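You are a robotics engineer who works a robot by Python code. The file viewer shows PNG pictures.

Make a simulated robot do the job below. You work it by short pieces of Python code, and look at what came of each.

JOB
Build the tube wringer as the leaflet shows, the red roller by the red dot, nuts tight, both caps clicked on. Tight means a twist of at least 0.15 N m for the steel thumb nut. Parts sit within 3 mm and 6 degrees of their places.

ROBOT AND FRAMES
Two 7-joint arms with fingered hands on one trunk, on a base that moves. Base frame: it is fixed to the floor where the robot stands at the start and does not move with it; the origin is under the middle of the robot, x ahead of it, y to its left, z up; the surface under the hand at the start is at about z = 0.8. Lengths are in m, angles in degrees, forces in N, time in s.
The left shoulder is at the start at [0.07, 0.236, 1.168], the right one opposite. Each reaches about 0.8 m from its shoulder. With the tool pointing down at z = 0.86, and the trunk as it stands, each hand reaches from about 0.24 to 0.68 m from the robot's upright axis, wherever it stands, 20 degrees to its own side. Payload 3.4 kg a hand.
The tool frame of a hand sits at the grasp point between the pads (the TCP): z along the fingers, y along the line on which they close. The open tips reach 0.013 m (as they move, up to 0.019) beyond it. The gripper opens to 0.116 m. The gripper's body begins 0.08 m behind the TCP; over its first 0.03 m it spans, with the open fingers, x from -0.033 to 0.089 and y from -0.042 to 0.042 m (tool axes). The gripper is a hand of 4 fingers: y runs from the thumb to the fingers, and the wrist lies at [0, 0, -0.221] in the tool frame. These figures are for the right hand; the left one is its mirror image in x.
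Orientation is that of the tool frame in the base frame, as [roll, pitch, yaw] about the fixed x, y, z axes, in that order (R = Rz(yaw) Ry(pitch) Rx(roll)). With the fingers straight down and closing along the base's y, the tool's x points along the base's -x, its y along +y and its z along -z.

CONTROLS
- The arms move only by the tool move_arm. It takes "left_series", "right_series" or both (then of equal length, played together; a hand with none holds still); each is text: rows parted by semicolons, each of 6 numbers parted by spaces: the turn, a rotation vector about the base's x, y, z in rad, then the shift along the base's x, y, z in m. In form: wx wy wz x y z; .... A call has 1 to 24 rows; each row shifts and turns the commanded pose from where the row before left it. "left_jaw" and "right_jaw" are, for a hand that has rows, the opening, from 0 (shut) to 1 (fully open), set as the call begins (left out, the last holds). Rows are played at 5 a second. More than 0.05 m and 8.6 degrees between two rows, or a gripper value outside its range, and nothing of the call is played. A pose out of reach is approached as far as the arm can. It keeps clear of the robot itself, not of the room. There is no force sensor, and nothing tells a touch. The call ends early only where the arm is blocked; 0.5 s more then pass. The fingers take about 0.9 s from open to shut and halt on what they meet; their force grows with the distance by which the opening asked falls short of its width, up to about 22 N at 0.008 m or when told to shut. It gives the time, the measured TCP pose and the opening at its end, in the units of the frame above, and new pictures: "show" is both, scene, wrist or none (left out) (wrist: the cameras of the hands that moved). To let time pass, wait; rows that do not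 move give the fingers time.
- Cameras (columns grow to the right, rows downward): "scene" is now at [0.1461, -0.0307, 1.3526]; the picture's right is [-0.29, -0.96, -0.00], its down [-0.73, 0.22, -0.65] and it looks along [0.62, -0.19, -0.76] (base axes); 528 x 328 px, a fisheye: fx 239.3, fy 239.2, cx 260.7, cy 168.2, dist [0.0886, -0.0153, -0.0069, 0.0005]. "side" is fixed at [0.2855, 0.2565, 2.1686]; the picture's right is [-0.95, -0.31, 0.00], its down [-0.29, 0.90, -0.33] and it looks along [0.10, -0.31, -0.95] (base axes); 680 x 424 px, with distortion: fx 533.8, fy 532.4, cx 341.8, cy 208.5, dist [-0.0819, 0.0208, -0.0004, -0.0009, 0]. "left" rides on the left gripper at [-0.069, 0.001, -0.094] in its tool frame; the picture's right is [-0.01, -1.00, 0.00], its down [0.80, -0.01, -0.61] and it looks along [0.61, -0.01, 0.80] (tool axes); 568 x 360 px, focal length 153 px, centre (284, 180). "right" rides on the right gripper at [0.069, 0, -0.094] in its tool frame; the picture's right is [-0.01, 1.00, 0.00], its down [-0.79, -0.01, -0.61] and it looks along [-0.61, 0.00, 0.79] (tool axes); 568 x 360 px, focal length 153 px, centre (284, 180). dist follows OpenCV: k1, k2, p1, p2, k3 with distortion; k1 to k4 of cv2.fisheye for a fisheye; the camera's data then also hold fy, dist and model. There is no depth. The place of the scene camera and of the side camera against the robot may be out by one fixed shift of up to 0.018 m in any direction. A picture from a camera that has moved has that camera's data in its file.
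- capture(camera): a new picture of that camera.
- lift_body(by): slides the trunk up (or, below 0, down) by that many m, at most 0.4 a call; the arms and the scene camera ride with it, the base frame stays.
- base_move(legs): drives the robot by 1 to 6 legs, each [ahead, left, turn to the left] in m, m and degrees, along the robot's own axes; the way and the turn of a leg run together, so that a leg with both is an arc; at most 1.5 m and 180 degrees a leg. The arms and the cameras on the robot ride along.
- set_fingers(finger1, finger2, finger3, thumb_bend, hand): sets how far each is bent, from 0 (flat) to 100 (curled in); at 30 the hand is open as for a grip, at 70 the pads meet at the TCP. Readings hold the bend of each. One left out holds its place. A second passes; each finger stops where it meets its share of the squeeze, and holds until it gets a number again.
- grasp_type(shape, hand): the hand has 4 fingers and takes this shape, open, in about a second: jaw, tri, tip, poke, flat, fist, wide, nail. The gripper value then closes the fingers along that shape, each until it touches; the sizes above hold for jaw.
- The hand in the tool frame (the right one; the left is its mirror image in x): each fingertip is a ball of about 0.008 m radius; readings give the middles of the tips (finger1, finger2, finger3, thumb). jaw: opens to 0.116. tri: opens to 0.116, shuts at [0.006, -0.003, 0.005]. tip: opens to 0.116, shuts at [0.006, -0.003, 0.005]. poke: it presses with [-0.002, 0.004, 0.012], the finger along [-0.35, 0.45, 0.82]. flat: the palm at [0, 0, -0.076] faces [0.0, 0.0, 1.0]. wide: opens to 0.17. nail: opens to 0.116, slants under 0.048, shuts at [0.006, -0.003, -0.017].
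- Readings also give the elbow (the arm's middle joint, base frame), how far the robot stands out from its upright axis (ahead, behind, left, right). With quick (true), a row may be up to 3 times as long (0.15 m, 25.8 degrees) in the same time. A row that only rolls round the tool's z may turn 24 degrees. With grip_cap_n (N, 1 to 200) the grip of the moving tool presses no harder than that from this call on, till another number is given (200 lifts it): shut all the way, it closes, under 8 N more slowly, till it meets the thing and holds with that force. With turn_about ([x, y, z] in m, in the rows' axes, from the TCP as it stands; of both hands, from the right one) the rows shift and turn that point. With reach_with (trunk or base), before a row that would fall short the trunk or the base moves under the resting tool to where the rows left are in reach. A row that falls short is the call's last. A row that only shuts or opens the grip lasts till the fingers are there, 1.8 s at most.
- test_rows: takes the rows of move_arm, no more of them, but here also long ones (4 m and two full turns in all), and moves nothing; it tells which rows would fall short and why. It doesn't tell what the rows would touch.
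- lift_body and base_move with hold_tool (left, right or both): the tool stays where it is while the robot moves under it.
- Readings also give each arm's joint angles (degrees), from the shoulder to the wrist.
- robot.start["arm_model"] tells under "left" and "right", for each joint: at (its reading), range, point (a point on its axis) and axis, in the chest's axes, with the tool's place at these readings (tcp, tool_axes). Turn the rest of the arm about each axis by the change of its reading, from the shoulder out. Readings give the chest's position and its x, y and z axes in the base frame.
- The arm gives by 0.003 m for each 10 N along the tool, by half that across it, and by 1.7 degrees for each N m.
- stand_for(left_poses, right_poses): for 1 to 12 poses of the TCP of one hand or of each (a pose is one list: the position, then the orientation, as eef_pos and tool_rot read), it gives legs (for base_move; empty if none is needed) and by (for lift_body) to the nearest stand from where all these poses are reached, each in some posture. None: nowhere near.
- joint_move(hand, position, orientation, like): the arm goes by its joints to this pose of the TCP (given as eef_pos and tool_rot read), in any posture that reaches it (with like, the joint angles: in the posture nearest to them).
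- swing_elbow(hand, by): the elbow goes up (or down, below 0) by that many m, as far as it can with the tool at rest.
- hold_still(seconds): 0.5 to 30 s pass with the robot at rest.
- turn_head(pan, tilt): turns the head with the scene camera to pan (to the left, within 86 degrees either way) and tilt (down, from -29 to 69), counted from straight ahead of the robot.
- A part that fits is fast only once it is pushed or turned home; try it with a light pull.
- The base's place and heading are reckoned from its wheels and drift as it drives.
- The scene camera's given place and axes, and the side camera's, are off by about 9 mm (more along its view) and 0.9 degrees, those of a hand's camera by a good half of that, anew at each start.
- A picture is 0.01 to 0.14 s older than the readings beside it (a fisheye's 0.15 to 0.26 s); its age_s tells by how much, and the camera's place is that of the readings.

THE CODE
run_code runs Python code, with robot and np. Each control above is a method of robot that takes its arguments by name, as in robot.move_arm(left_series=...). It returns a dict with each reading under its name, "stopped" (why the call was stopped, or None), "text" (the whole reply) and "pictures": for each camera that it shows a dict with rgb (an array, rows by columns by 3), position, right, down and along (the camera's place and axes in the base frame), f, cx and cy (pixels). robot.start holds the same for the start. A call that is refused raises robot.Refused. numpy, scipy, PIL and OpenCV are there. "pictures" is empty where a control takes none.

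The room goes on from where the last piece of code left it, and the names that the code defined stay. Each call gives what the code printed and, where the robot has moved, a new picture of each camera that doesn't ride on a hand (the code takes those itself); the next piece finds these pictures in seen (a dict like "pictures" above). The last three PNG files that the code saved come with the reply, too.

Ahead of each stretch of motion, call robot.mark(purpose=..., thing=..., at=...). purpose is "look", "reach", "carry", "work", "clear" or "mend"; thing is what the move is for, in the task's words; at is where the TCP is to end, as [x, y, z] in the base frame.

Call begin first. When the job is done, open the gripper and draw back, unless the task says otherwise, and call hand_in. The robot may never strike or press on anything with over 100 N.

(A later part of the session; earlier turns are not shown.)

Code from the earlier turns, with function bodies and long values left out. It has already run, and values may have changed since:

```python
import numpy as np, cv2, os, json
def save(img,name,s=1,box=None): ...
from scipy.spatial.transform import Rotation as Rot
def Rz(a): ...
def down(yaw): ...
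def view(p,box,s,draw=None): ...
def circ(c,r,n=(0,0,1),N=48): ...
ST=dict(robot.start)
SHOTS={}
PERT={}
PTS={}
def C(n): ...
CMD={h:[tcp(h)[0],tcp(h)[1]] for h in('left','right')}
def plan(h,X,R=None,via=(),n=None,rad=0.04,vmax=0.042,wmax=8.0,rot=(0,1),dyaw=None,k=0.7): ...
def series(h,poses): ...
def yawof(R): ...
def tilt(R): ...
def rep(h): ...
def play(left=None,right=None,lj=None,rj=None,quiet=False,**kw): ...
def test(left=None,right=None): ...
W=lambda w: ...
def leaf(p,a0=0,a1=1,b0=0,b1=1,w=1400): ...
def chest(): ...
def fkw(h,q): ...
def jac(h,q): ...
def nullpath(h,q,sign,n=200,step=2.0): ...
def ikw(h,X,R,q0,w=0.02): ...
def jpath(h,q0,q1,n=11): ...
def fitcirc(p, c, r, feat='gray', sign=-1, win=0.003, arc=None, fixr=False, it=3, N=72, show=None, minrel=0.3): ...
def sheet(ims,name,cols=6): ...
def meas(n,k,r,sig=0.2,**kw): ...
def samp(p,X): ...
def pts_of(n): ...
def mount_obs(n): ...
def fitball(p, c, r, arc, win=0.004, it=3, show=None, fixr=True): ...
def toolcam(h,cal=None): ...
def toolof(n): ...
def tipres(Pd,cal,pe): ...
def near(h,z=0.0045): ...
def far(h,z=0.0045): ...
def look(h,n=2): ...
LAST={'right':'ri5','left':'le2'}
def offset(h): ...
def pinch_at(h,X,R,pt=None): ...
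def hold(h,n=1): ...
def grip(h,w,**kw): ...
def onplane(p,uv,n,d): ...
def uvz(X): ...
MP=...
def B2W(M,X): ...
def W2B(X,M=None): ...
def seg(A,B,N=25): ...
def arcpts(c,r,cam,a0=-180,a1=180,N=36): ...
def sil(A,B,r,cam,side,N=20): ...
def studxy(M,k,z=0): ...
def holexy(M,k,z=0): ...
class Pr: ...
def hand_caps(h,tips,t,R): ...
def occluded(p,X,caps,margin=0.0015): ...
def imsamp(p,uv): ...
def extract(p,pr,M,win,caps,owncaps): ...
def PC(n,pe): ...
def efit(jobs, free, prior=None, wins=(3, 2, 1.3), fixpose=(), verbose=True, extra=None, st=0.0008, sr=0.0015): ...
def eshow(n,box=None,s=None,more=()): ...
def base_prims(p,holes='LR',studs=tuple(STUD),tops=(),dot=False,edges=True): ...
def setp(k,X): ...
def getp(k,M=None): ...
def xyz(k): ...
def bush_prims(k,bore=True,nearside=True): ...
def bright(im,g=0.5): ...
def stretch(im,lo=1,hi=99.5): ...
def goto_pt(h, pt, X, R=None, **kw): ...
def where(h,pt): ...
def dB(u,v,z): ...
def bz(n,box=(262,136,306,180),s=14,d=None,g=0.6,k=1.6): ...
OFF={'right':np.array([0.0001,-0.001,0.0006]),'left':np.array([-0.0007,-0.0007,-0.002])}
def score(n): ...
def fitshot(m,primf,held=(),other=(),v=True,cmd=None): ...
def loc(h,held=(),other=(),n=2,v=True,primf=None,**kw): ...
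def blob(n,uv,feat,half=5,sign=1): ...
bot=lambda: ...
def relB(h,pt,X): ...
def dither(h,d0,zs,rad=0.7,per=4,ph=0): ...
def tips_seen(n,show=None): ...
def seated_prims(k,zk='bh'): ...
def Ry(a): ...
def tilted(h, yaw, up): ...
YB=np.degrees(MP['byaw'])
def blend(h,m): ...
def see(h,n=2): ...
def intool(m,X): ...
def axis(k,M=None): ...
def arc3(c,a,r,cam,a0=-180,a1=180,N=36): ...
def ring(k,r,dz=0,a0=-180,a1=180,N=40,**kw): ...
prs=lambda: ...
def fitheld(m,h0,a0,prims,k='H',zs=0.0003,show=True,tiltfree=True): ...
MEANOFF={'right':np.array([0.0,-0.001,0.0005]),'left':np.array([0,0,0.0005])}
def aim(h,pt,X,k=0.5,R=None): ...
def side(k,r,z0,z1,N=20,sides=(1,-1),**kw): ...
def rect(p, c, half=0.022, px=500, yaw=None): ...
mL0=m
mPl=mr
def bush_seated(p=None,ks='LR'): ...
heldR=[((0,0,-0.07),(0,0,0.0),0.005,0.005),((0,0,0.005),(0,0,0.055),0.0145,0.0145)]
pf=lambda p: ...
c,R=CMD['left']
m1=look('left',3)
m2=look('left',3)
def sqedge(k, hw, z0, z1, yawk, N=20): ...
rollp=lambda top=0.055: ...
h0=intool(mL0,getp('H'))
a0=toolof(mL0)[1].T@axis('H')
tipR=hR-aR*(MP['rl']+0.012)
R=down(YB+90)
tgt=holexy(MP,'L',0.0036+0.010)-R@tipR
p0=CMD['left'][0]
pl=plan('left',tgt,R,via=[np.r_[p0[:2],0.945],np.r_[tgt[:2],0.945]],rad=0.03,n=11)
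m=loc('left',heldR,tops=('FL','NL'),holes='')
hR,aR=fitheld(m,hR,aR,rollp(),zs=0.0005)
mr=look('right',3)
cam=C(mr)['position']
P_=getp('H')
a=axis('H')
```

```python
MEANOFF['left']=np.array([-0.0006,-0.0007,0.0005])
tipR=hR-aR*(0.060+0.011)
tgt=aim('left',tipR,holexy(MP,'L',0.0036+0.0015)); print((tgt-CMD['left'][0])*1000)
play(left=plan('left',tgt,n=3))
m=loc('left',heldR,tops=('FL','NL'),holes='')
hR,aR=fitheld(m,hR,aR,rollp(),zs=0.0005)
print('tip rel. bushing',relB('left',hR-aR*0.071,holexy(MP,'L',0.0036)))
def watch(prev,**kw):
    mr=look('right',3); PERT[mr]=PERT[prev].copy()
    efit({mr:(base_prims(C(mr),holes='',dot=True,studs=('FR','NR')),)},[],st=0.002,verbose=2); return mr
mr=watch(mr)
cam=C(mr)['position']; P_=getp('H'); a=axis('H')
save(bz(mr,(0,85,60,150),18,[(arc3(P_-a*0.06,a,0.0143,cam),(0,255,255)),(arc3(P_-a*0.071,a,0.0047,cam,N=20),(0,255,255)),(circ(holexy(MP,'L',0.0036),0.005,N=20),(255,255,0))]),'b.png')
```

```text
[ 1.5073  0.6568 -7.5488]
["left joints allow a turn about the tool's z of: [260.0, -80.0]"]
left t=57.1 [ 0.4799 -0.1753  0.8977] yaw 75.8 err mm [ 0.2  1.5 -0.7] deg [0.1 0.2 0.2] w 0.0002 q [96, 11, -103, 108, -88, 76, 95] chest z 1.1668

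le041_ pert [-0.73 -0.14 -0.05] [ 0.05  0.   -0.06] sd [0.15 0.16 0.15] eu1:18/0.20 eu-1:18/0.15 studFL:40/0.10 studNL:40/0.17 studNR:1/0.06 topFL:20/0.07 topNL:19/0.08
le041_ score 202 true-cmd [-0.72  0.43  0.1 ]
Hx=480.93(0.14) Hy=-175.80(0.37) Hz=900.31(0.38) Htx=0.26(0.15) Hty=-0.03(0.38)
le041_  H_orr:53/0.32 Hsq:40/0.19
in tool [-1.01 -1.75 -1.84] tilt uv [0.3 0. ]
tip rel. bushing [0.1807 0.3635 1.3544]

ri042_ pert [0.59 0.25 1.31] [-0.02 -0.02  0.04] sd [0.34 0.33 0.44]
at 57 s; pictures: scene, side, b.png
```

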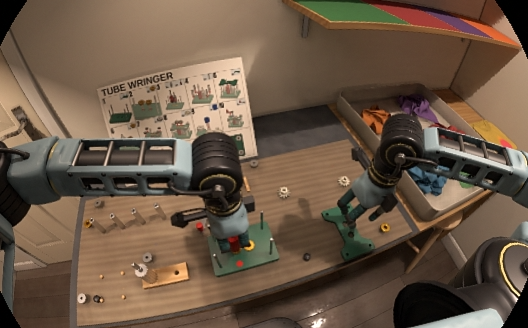

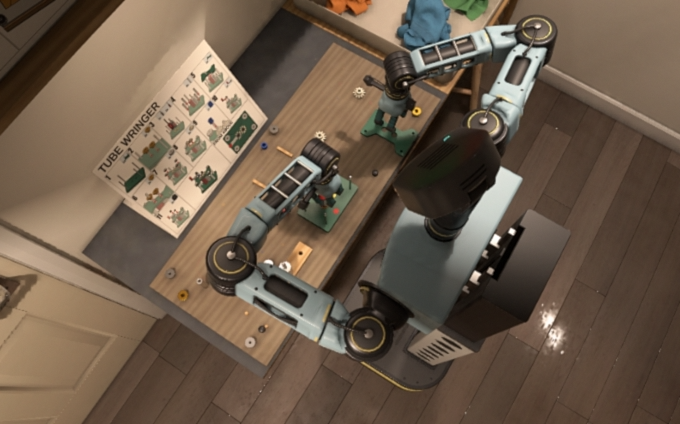

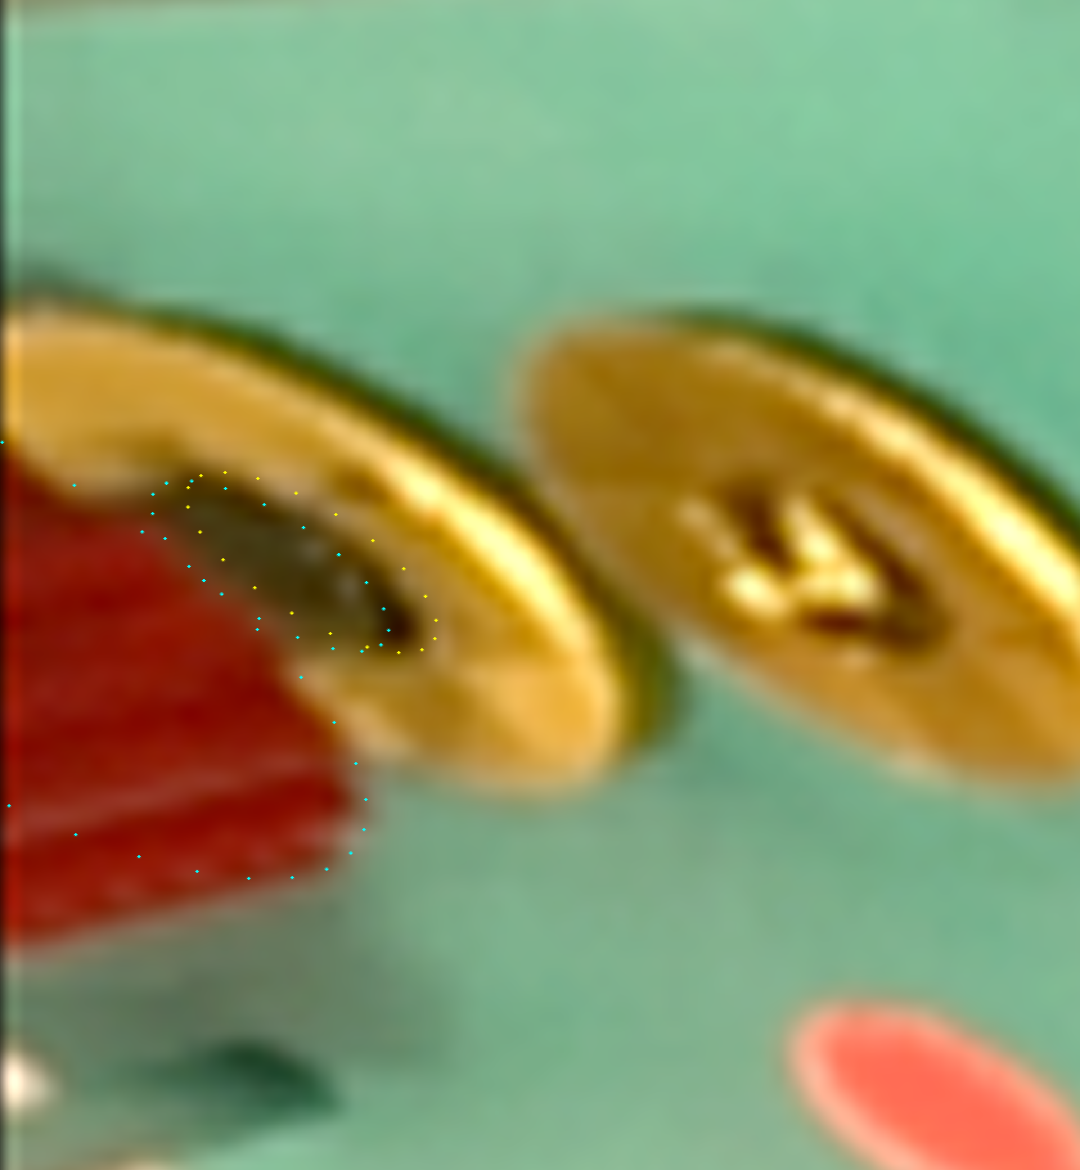

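```python
def step(h,d,n=3,**kw): return play(**{h:plan(h,CMD[h][0]+dB(*d),n=n,k=0.3)},quiet=True,**kw)
step('left',(-0.2,-0.3,-6))
m=loc('left',heldR,tops=('FL','NL'),holes='',v=False)
h1,a1=fitheld(m,hR,aR,rollp(),zs=0.0007,show=False)
d=relB('left',h1-a1*0.071,holexy(MP,'L',0.0036)); print('tip rel. bushing',d)
if d[2]<-3:
    step('left',(-d[0]*0.5,-d[1]*0.5,-11.5-d[2]))
    m=loc('left',heldR,tops=('FL','NL'),holes='',v=False)
    h1,a1=fitheld(m,hR,aR,rollp(),zs=0.0007,show=False)
    d=relB('left',h1-a1*0.071,holexy(MP,'L',0.0036)); print('tip rel. bushing',d)
mr=watch(mr)
cam=C(mr)['position']; P_=getp('H'); a=axis('H')
save(bz(mr,(0,85,60,150),14,[(arc3(P_-a*0.06,a,0.0143,cam),(0,255,255))]),'b.png')
```

```text
["left joints allow a turn about the tool's z of: [260.0, -80.0]"]
le043_ score 209 true-cmd [-0.46 -0.25 -0.01]
in tool [-1.54 -1.77 -2.39] tilt uv [ 0.2 -1.4]
tip rel. bushing [ 0.4624  1.7704 -4.1897]
["left joints allow a turn about the tool's z of: [260.0, -100.0]"]
le044_ score 200 true-cmd [-0.34 -0.06  1.98]
in tool [-1.34 -1.79 -2.28] tilt uv [-0.  -0.5]
tip rel. bushing [ 0.6104 -0.189  -9.6317]

ri045_ pert [0.52 0.45 1.18] [-0.04 -0.04  0.01] sd [0.34 0.33 0.44]
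at 59 s; pictures: scene, side, b.png
```

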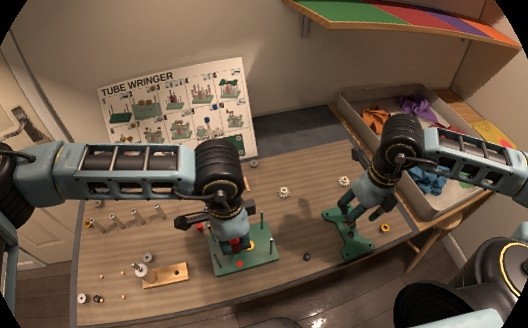

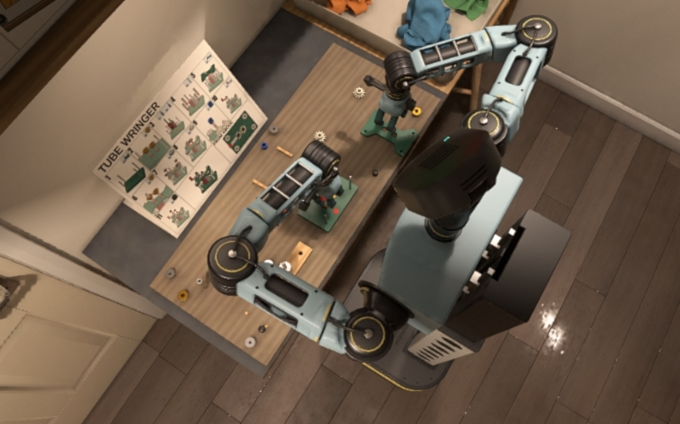

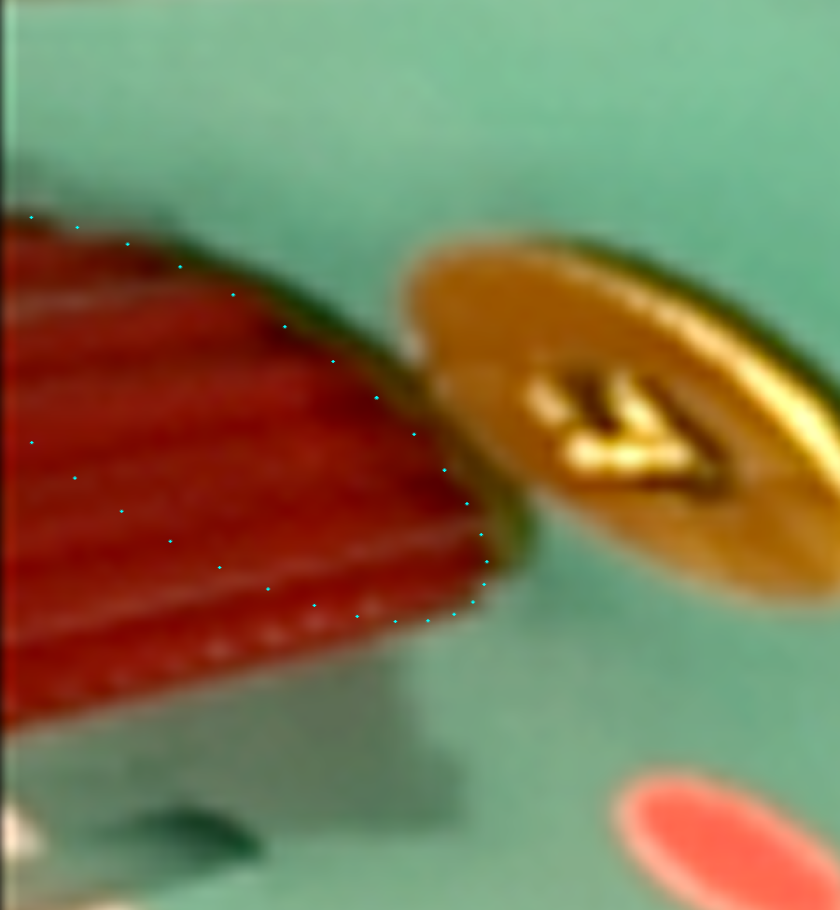

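```python
robot.mark(purpose='clear',thing='red roller',at=(CMD['left'][0]+[0,0,0.06]).tolist())
play(left=[(CMD['left'][0]+[0,0,0.001],CMD['left'][1])]*3,lj=W(0.022))
m=loc('left',heldR,tops=('FL','NL'),holes='',v=False); mRed=m
MP['rl']=0.06
h1,a1=fitheld(m,hR,aR,rollp(),zs=0.001); print(W2B(getp('H'))*1000)
Rg=tilted('left',YB+90,-8)
G=getp('RG')+[0,0,0.027]; tgt=pinch_at('left',G,Rg,near('left',0.006))-MEANOFF['left']; p0=CMD['left'][0]
pl=plan('left',tgt,Rg,via=[np.r_[p0[:2],0.955],np.r_[tgt[:2],0.955]],rad=0.03,rot=(0.3,0.8),n=14); print(np.array([p for p,_ in pl]))
robot.mark(purpose='reach',thing='grey roller',at=tgt.tolist())
play(left=pl)
m=see('left',3); save(view(SHOTS[m],(204,80,364,260),7),'a.png')
```

```text
["left joints allow a turn about the tool's z of: [260.0, -100.0]"]
left t=60.0 [ 0.4804 -0.1765  0.886 ] yaw 75.9 err mm [ 1.4  1.3 -0.1] deg [-0.   0.3  0.3] w 0.0266 q [95, 10, -105, 107, -89, 75, 95] chest z 1.1661
le046_ score 221 true-cmd [ 0.1  -0.02 -0.69]
Hx=480.53(0.11) Hy=-177.45(0.34) Hz=887.75(0.40) Htx=-0.22(0.14) Hty=-0.27(0.30)
le046_  H_orr:94/0.26 Hsq:40/0.12
in tool [-0.74 -1.3  -2.38] tilt uv [-0.1 -0.3]
[ 0.5242 14.2523 63.3935]
[[ 0.479  -0.1778  0.8948]
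 [ 0.479  -0.1778  0.9086]
 [ 0.479  -0.1777  0.9266]
 [ 0.48   -0.1713  0.9465]
 [ 0.4833 -0.1499  0.9549]
 [ 0.4873 -0.1246  0.955 ]
 [ 0.4914 -0.0985  0.955 ]
 [ 0.4954 -0.0723  0.955 ]
 [ 0.4994 -0.047   0.955 ]
 [ 0.5031 -0.0234  0.955 ]
 [ 0.5063 -0.0025  0.9524]
 [ 0.5081  0.0089  0.9398]
 [ 0.5081  0.0093  0.926 ]
 [ 0.5081  0.0093  0.9173]]
["left joints allow a turn about the tool's z of: [240.0, -90.0]"]
left t=64.1 [0.5092 0.0116 0.9159] yaw 75.8 err mm [ 1.1  2.3 -1.4] deg [-0.1  0.1  0.2] w 0.0238 q [98, 62, -106, 137, -91, 74, 74] chest z 1.1668
at 64 s; pictures: scene, side, a.png
```

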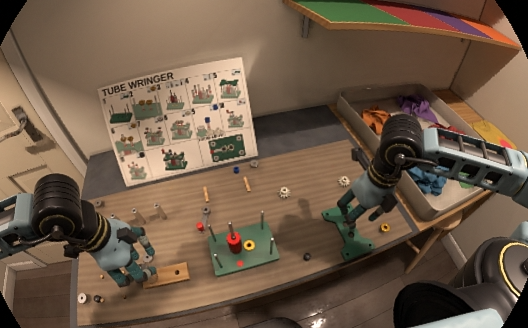

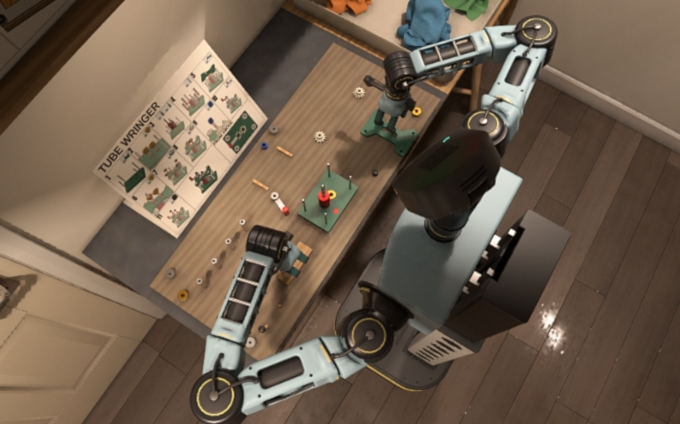

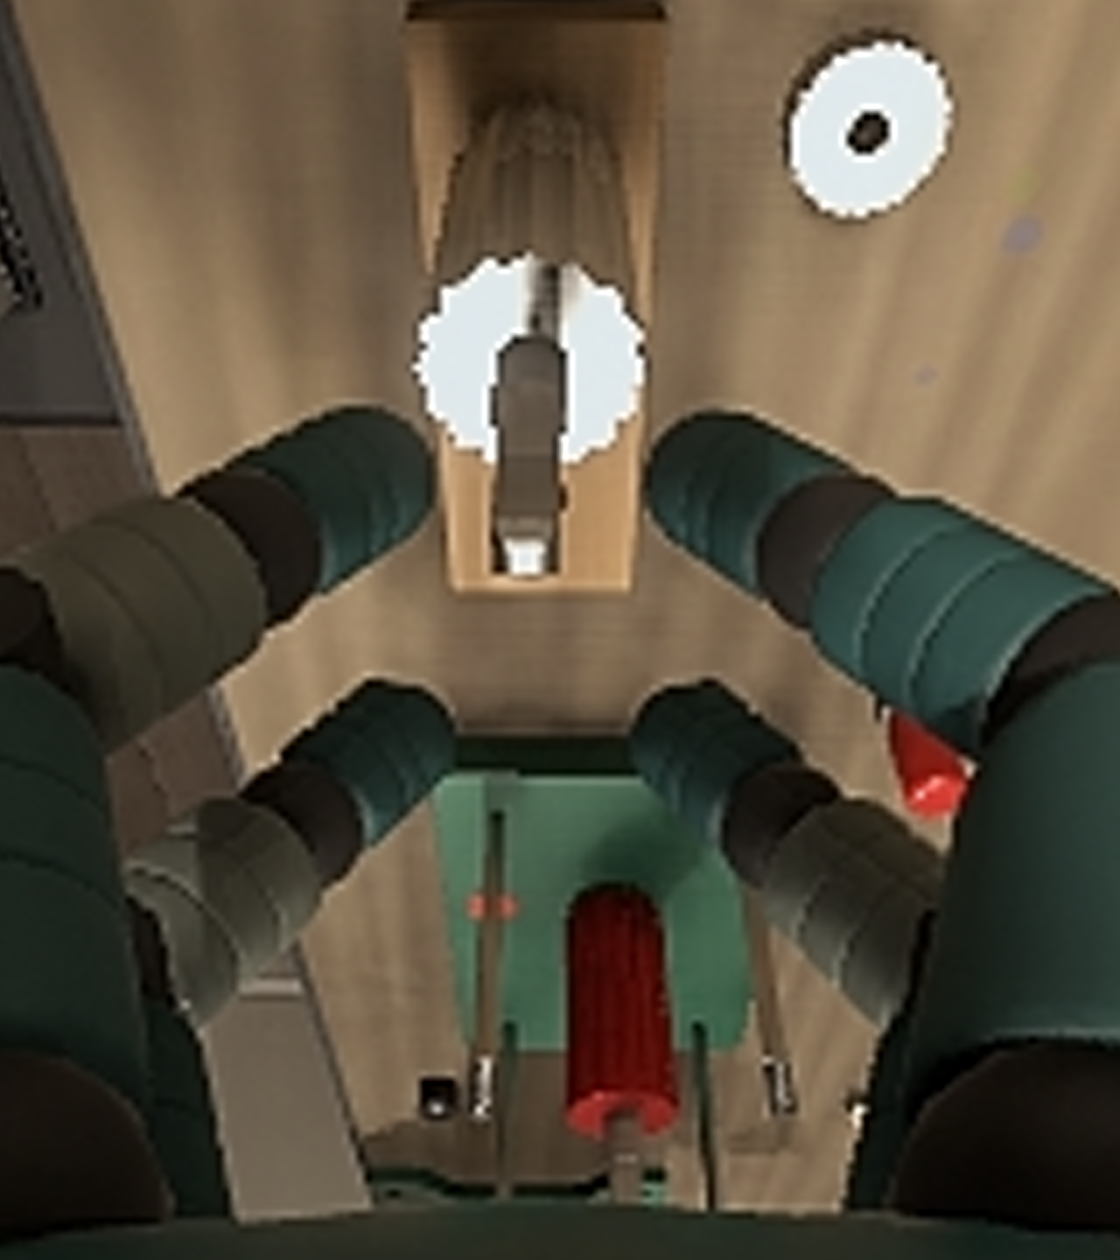

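```python
mG0=m
setp('H',getp('RG')); MP.update(Htx=0,Hty=0,Hyaw=np.radians(YB),gt=0.0375,gtw=0.002)
def sqtop(k,hw,zk,yawk,N=6):
    def f(M,c,i):
        a=axis(k,M); th=M[yawk]+i*np.pi/2; e1=np.array([np.cos(th),np.sin(th),0]); e1-=a*(e1@a); e2=np.cross(a,e1)
        z=M[zk] if isinstance(zk,str) else zk
        P=getp(k,M)+a*z+e1*M[hw]; return seg(P-e2*M[hw]*0.6,P+e2*M[hw]*0.6,N)
    return [Pr(k+'st',lambda M,c,i=i:f(M,c,i),'Y',own=True,sig=0.3) for i in range(4)]
setp('ND',PTS['nutD']); MP['nr']=0.0125
greyp=lambda:[ring('H','rr',0,30,160,30,feat='Y'),ring('H','rr',0,200,330,30,feat='Y')]+sqtop('H','gtw','gt','Hyaw')
heldG=[]
print(fitshot(m,lambda p:[ring('RG','rr',0,30,330,feat='Y')]+base_prims(p,holes='',studs=('NL','FL'),dot=True)),OFF['left'])
efit({m:(greyp(),)},['Hx','Hy','gt','gtw'],fixpose=[m],wins=(2,1.3))
G=getp('H')+[0,0,0.027]; print('pinch point in tool',intool(m,G)*1000,tips_seen(m).round(1))
save(eshow(m,(244,100,324,180),9),'a.png')
```

```text
le047_ pert [ 1.51 -3.52 -2.21] [ 0.05 -0.01 -0.05] sd [0.21 0.23 0.53] RG_orr:40/0.34 eu1:8/0.16 ev1:14/0.08 eu-1:37/0.09 ev-1:20/0.10 studNL:40/0.21 studFL:3/0.12 dot:24/0.16
195.96505992010398 [ 0.0003 -0.0013 -0.0032]
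Hx=512.01(0.07) Hy=26.02(0.11) gt=38.08(0.21) gtw=1.95(0.09)
le047_  H_orr:60/0.33 Hst:24/0.11
pinch point in tool [-18.833    1.0099   2.2393] [[-19.2  18.3   5.3]
 [ 18.2  18.6   5.6]
 [ 18.3 -19.1   5.4]
 [-18.9 -19.1   4.8]]
at 64 s; pictures: a.png
```

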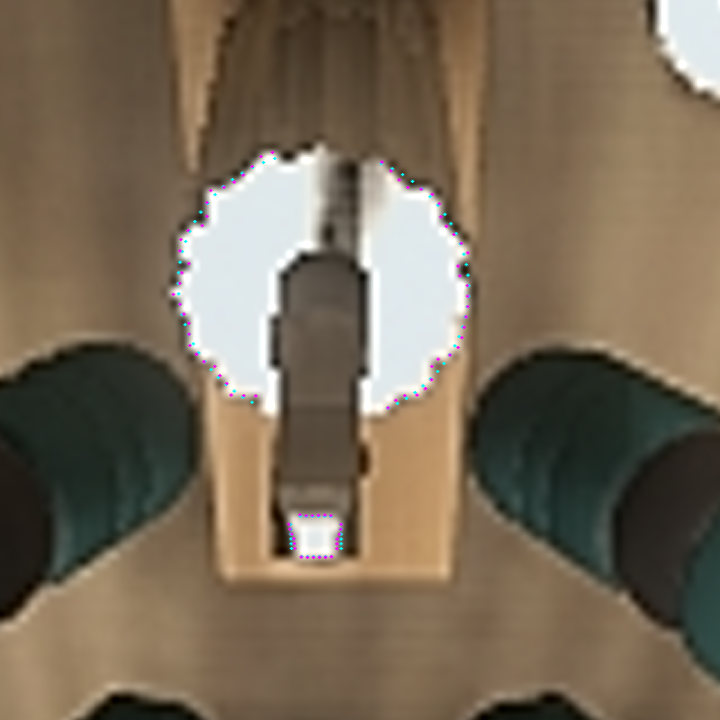

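```python
c,R=CMD['left']
play(left=[(c+dB(-1.2,-0.3,0),R)]*5,lj=0.0)
m1=look('left',3); pfb=lambda p:base_prims(p,holes='',studs=('NL','FL'),dot=True)+[ring('ND','nr',feat='Y')]
efit({mG0:([ring('ND','nr',feat='Y')],)},['NDx','NDy','nr'],fixpose=[mG0],wins=(2,1.3))
print(fitshot(m1,pfb,v=False),OFF['left'],ST['left_fingertips'])
h0=intool(m1,getp('H')); a0=toolof(m1)[1].T@axis('H')
hG,aG=fitheld(m1,h0,a0,greyp(),zs=0.0005)
robot.mark(purpose='carry',thing='grey roller',at=holexy(MP,'R',0.095).tolist())
play(left=plan('left',CMD['left'][0]+[0,0,0.03],n=5))
m2=look('left',3); print(fitshot(m2,pfb,v=False),OFF['left'],ST['left_fingertips'])
hG,aG=fitheld(m2,hG,aG,greyp(),zs=0.0005)
sheet([view(SHOTS[m1],(244,80,324,180),7),eshow(m2,(244,80,324,180),7)],'a.png',2)
```

```text
["left joints allow a turn about the tool's z of: [240.0, -90.0]"]
left t=65.6 [0.5066 0.0096 0.9157] yaw 75.7 err mm [-0.3  0.3 -1.6] deg [0.  0.1 0.1] w 0.001 q [98, 62, -106, 138, -91, 74, 74] chest z 1.1669
NDx=565.36(0.10) NDy=21.63(0.10) nr=12.47(0.07)
le047_  ND_onr:40/0.14
152.06982658833613 [ 0.0001 -0.0017 -0.0024] [[-0.0185, 0.0106, 0.0046], [0.0193, 0.0041, 0.0038], [0.0183, -0.0074, 0.004], [-0.0181, -0.0082, 0.0043]]
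Hx=511.40(0.11) Hy=25.25(0.27) Hz=881.93(0.44) Htx=-0.87(0.26) Hty=0.48(0.42)
le048_  H_orr:38/0.40 Hst:24/0.20
in tool [-22.59   0.05  30.13] tilt uv [-1.   0.2]
["left joints allow a turn about the tool's z of: [240.0, -100.0]"]
left t=67.1 [0.5053 0.01   0.9456] yaw 75.7 err mm [-1.6  0.7 -1.7] deg [-0.1  0.1  0.1] w 0.0015 q [101, 63, -102, 138, -86, 77, 74] chest z 1.1669
125.69914255398699 [-0.0003 -0.001  -0.0032] [[-0.0185, 0.0106, 0.0046], [0.0193, 0.0041, 0.0038], [0.019, -0.0059, 0.0045], [-0.018, -0.0064, 0.0034]]
Hx=511.15(0.10) Hy=26.21(0.21) Hz=911.21(0.42) Htx=-1.70(0.23) Hty=0.31(0.39)
le049_  H_orr:40/0.31 Hst:24/0.15
in tool [-22.94   0.08  29.96] tilt uv [-1.7 -0.1]
at 67 s; pictures: scene, side, a.png
```

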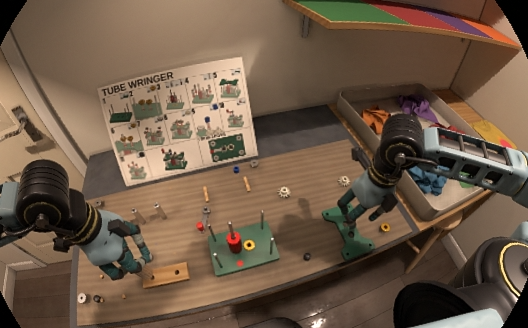

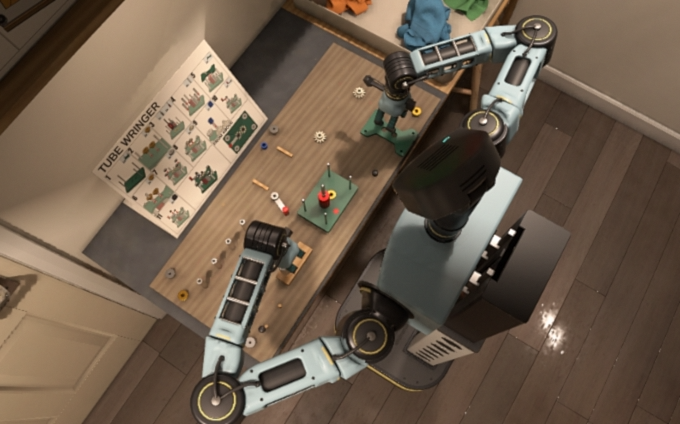

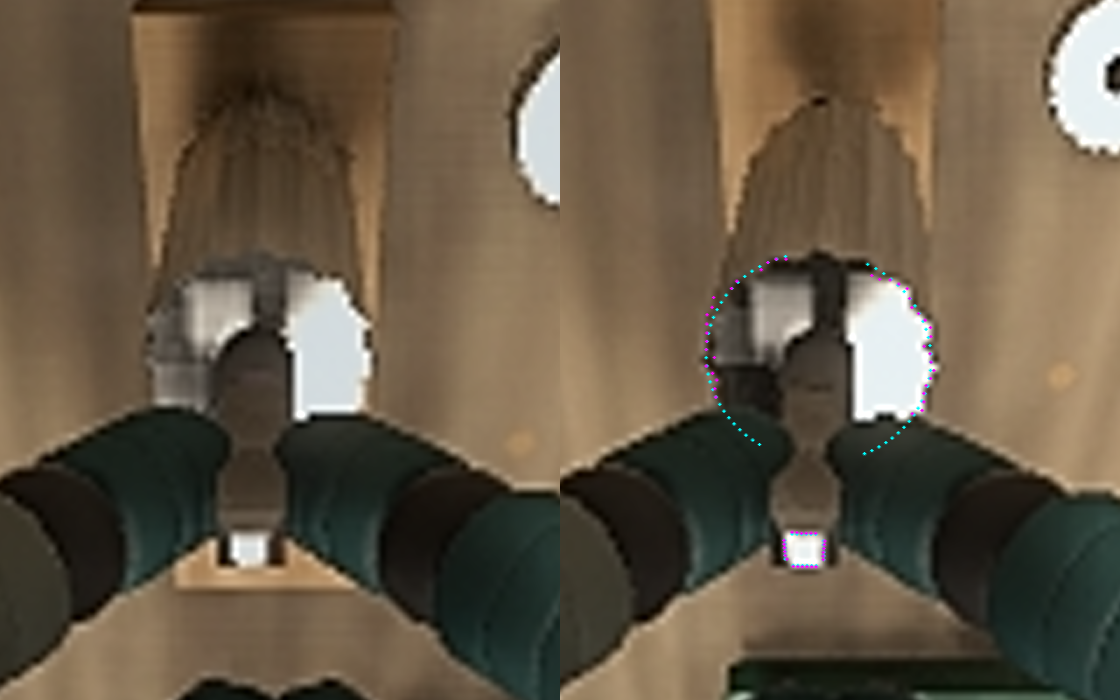

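```python
def upright(R,a):
    w=R@a; v=np.cross(w,[0,0,1]); return Rot.from_rotvec(v/np.linalg.norm(v)*np.arcsin(np.linalg.norm(v))).as_matrix()@R
def Bp(u,v,z): return np.r_[B2W(MP,[u,v,0])[:2],z]
Rt=toolof(m2)[1]; Rc=CMD['left'][1]
Rn=Rz(15)@upright(Rt,aG); R=Rn@Rt.T@Rc
tipG=hG-aG*0.071; o=-Rn@tipG-MEANOFF['left']
tgt=Bp(0,-0.0185,MP['bz']+0.0036+0.012)+o; p0=CMD['left'][0]
pl=plan('left',tgt,R,via=[np.r_[p0[:2]+[0,-0.02],1.035],Bp(-0.032,0.02,0.935)+o,Bp(0,-0.022,0.935)+o],rad=0.025,rot=(0.1,0.6),n=18)
print(np.array([W2B(p+Rr_@tipG) for p,Rr_ in pl]).round(3)); test(pl)
```

```text
[[-0.018  0.218  0.028]
 [-0.017  0.215  0.041]
 [-0.017  0.212  0.059]
 [-0.016  0.207  0.079]
 [-0.017  0.196  0.1  ]
 [-0.019  0.172  0.107]
 [-0.021  0.143  0.108]
 [-0.024  0.114  0.108]
 [-0.027  0.084  0.109]
 [-0.029  0.054  0.11 ]
 [-0.028  0.025  0.11 ]
 [-0.016  0.     0.11 ]
 [-0.002 -0.018  0.1  ]
 [ 0.    -0.02   0.077]
 [ 0.    -0.019  0.056]
 [ 0.    -0.018  0.038]
 [ 0.    -0.018  0.024]
 [ 0.    -0.018  0.015]]
every row is in reach
left fingertips at the last pose, as now bent (base frame): [[0.463, -0.208, 0.936], [0.469, -0.245, 0.941], [0.479, -0.245, 0.941], [0.48, -0.208, 0.937]]
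at 67 s; pictures: scene, side
```

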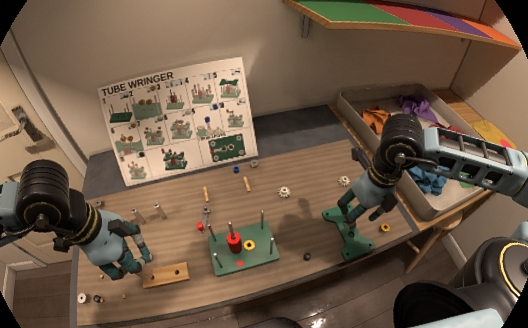

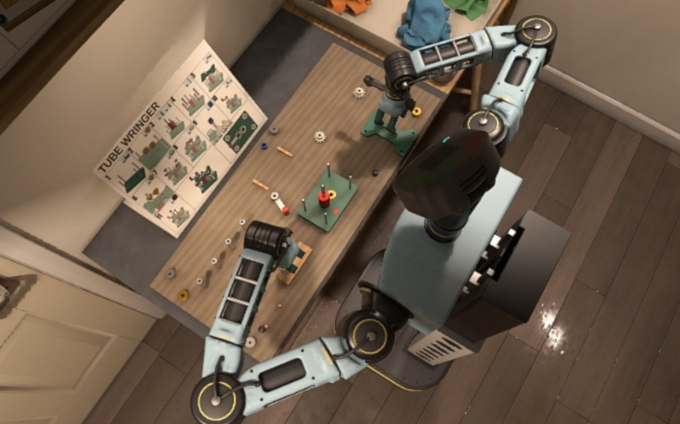

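```python
pl=plan('left',tgt,R,via=[np.r_[p0[:2]+[0,-0.02],1.05],Bp(-0.033,0.012,0.955)+o,Bp(0,-0.026,0.955)+o],rad=0.025,rot=(0.1,0.6),n=20)
print(np.array([W2B(p+Rr_@tipG) for p,Rr_ in pl])[9:].round(3))
play(left=pl)
OFF['left']=np.array([0,-0.001,-0.001])
redcaps=[(holexy(MP,'L',0.008),holexy(MP,'L',0.055),0.0145,0.0145),(holexy(MP,'L',0.06),holexy(MP,'L',0.131),0.005,0.005)]
heldG=[(hG-aG*0.01,hG-aG*0.05,0.0145,0.0145)]
m=loc('left',heldG,redcaps,tops=('FL','NL'),holes='',dot=True)
save(eshow(m,(130,0,440,250)),'a.png')
mr=watch(mr); save(bz(mr,(0,70,90,160),11),'b.png')
```

```text
[[-0.028  0.079  0.127]
 [-0.03   0.049  0.129]
 [-0.03   0.02   0.13 ]
 [-0.017 -0.005  0.13 ]
 [-0.002 -0.022  0.12 ]
 [ 0.    -0.023  0.096]
 [ 0.    -0.021  0.073]
 [ 0.    -0.02   0.053]
 [ 0.    -0.019  0.037]
 [ 0.    -0.018  0.024]
 [ 0.    -0.018  0.015]]
["left joints allow a turn about the tool's z of: [280.0, -90.0]"]
left t=71.6 [ 0.4712 -0.2262  0.9419] yaw 90.7 err mm [-2.5  0.6 -1.4] deg [ 0.2 -0.  -0.1] w 0.0015 q [104, 7, -103, 104, -80, 68, 109] chest z 1.1682

le050_ pert [-0.19 -2.19  1.16] [ 0.16  0.02 -0.08] sd [0.26 0.19 0.29] eu1:38/0.19 ev1:2/1.06 eu-1:35/0.20 ev-1:10/0.14 studFL:38/0.27 studFR:7/0.20 studNR:35/0.09 topFL:20/0.17 dot:24/0.38
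le050_ score 227 true-cmd [-2.2  -0.34 -0.21]

ri051_ pert [0.51 0.34 1.24] [-0.02 -0.03  0.02] sd [0.34 0.33 0.44]
at 72 s; pictures: scene, side, a.png, b.png
```

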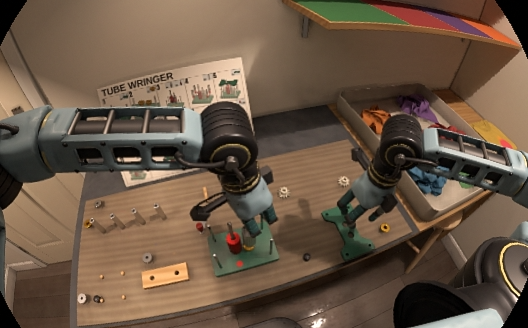

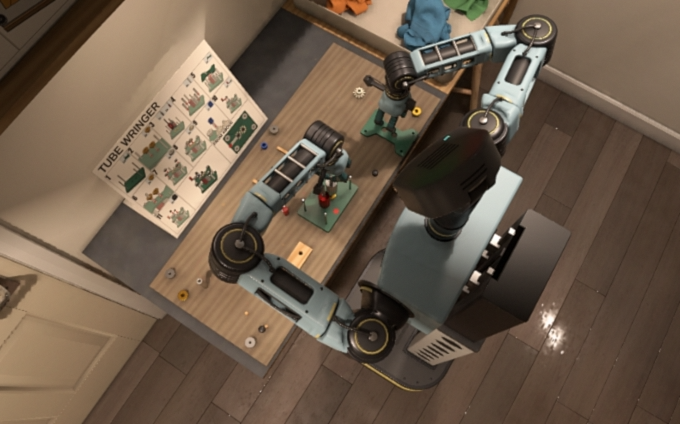

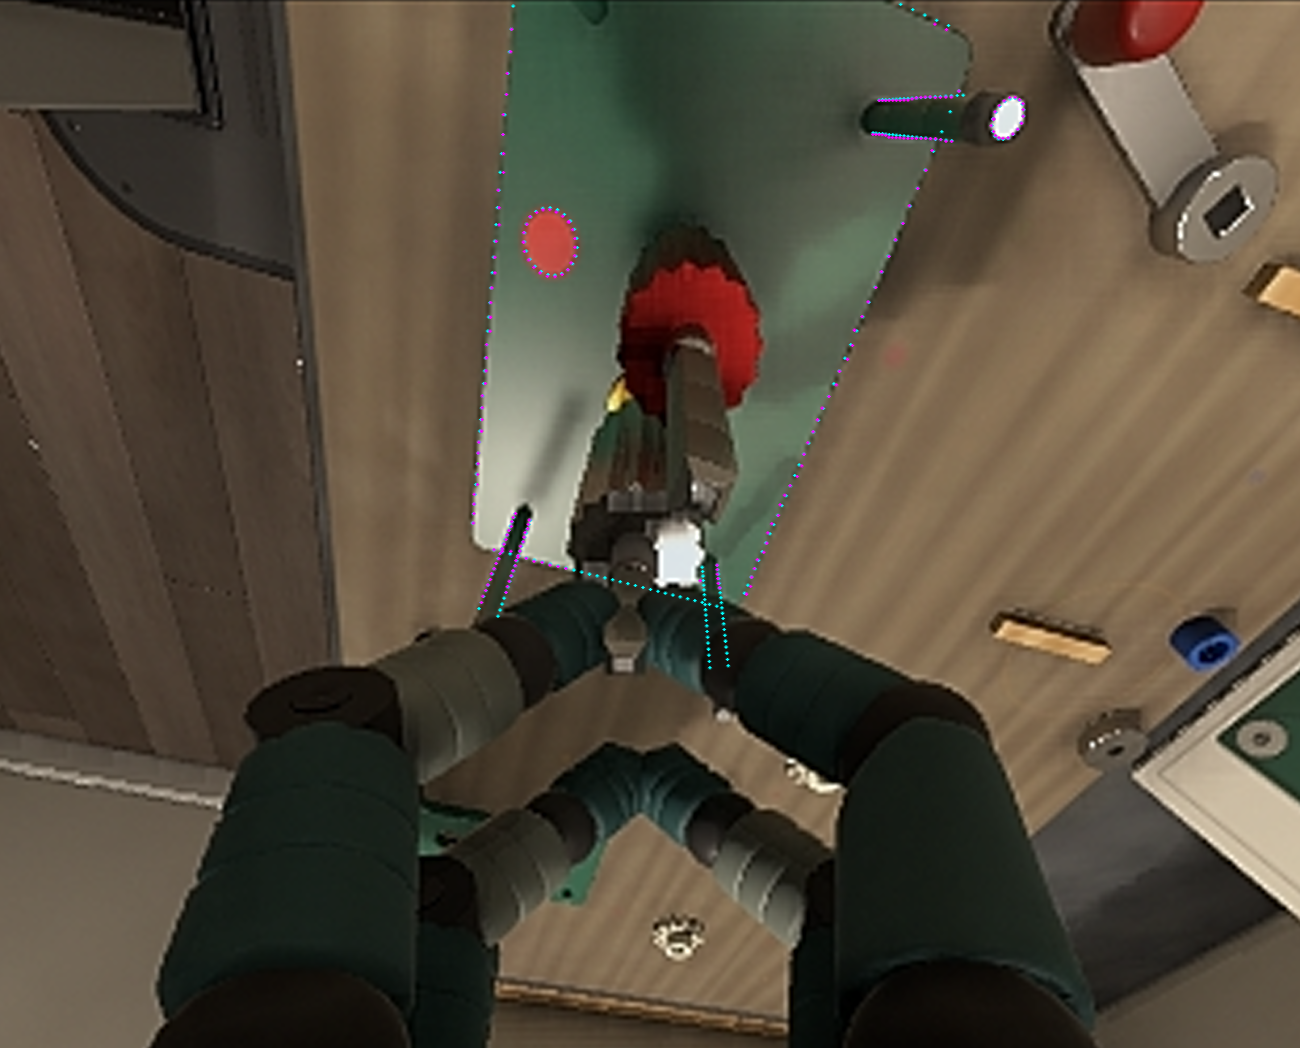

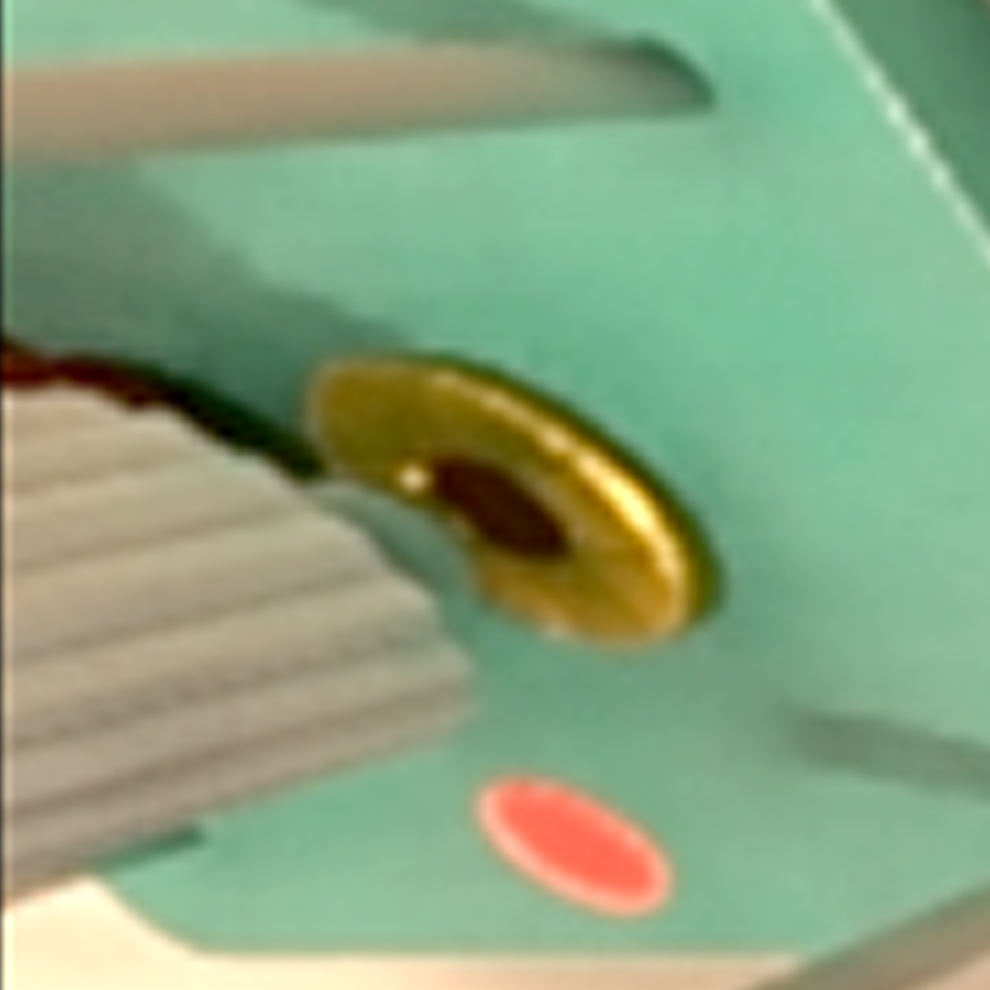

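```python
def fitgrey(m,mr,h0,a0,show=True):
    t,R=toolof(m); setp('H',t+R@h0); a=R@a0; MP['Htx'],MP['Hty']=a[0]/a[2],a[1]/a[2]; MP['Hyaw']=np.radians(yawof(R))
    MP['rr2']=0.0145
    jobs={m:(greyp()+side('H','rr2',-0.055,-0.005),(),redcaps),mr:([ring('H','rr','rl',115,245,26)]+side('H','rr2',-0.057,-0.03),)}
    efit(jobs,xyz('H')+['Htx','Hty'],prior=dict(Htx=0.03,Hty=0.03,Hz=0.0006),fixpose=[m,mr],wins=(3,2,1.3),verbose=show)
    h,a=intool(m,getp('H')),R.T@axis('H')
    print('in tool',h*1000,'tilt',np.degrees(axis('H')@Rz(YB))[:2],'tip rel. bushing',relB('left',h-a*0.071,holexy(MP,'R',0.0036)))
    return h,a
h1,a1=fitgrey(m,mr,hG,aG)
save(np.hstack([eshow(m,(254,80,324,170),9),eshow(mr,(0,80,70,170),9)]),'a.png')
```

```text
Hx=470.52(0.06) Hy=-209.26(0.09) Hz=909.85(0.21) Htx=-0.40(0.10) Hty=1.39(0.39)
le050_  H_orr:31/0.35 Hst:18/0.06 H_srr2:21/0.08
ri051_  H_orr:26/0.31 H_srr2:14/0.08
in tool [-22.2994  -0.1466  30.5255] tilt [-0.7285  1.2465] tip rel. bushing [-0.362  -5.0396 10.9176]
at 72 s; pictures: a.png
```

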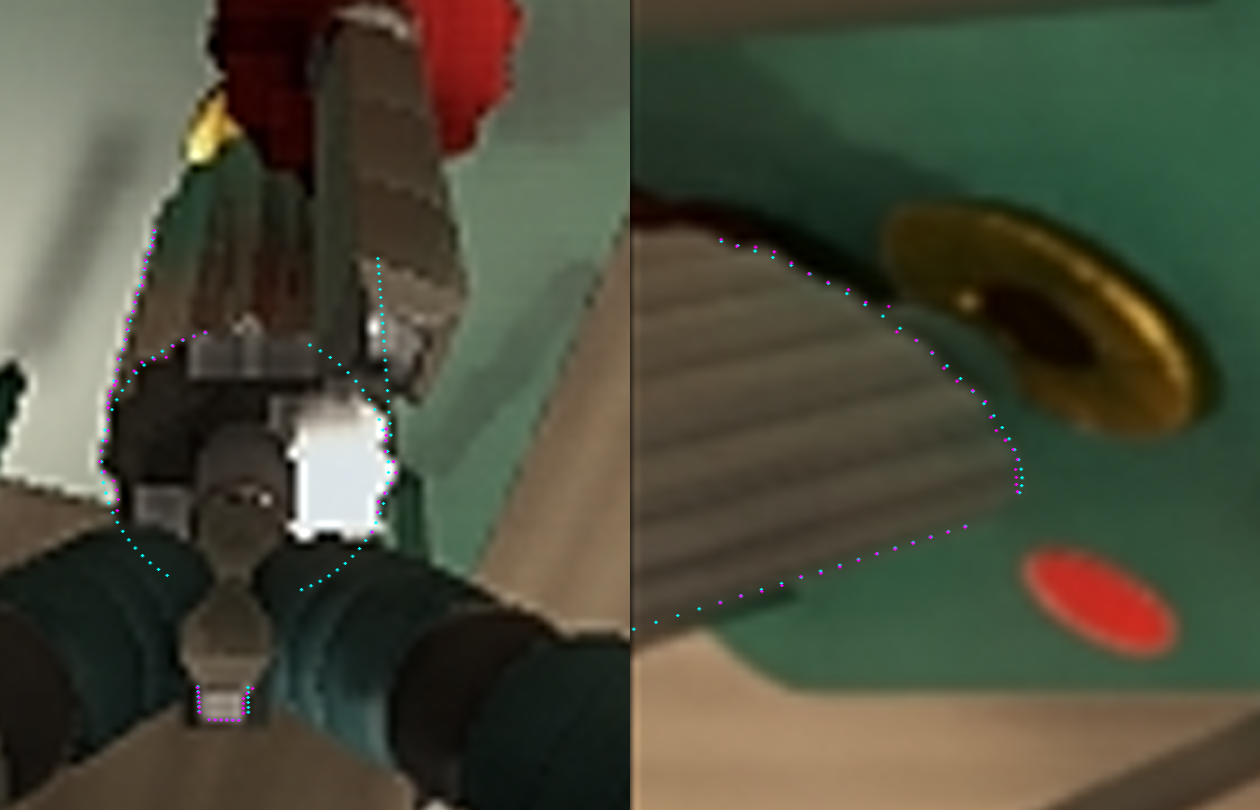

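```python
def fixR(h,a,yaw=0,k=1):
    Rt=toolof(LAST[h])[1]; D=upright(Rt,a)@Rt.T
    return Rz(yaw)@Rot.from_rotvec(Rot.from_matrix(D).as_rotvec()*k).as_matrix()@CMD[h][1]
hG,aG=h1,a1; tipG=hG-aG*0.071
R=fixR('left',aG,k=0.8)
tgt=aim('left',tipG,holexy(MP,'R',0.0036+0.0018),R=R); print((tgt-CMD['left'][0])*1000)
play(left=plan('left',tgt,R,n=4))
m=loc('left',heldG,redcaps,tops=('FL',),holes='',dot=True,v=False); mr=watch(mr)
h1,a1=fitgrey(m,mr,hG,aG)
cam=C(mr)['position']; P_=getp('H'); a=axis('H')
save(bz(mr,(10,85,80,150),15,[(arc3(P_-a*0.06,a,0.0143,cam),(0,255,255)),(arc3(P_-a*0.071,a,0.0047,cam,N=20),(0,255,255)),(circ(holexy(MP,'R',0.0036),0.005,N=20),(255,255,0))]),'b.png')
```

```text
[  1.3796   2.9525 -10.0909]
["left joints allow a turn about the tool's z of: [280.0, -90.0]"]
left t=73.3 [ 0.4742 -0.2233  0.9325] yaw 91.0 err mm [-0.9  0.5 -0.8] deg [-0.1 -0.   0.1] w 0.0014 q [104, 7, -104, 103, -80, 68, 108] chest z 1.1682
le052_ score 225 true-cmd [-1.32 -0.45 -0.27]

ri053_ pert [0.53 0.38 1.21] [-0.02 -0.03  0.03] sd [0.34 0.34 0.44] 
Hx=472.59(0.07) Hy=-205.44(0.13) Hz=899.69(0.28) Htx=0.79(0.12) Hty=-0.70(0.52)
le052_  H_orr:19/0.41 Hst:21/0.44 H_srr2:20/0.11
ri053_  H_orr:25/0.23 H_srr2:18/0.12
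in tool [-22.8147  -0.1229  30.7359] tilt [ 0.9347 -0.4827] tip rel. bushing [-1.3697  1.3181  0.7535]
at 73 s; pictures: scene, side, b.png
```

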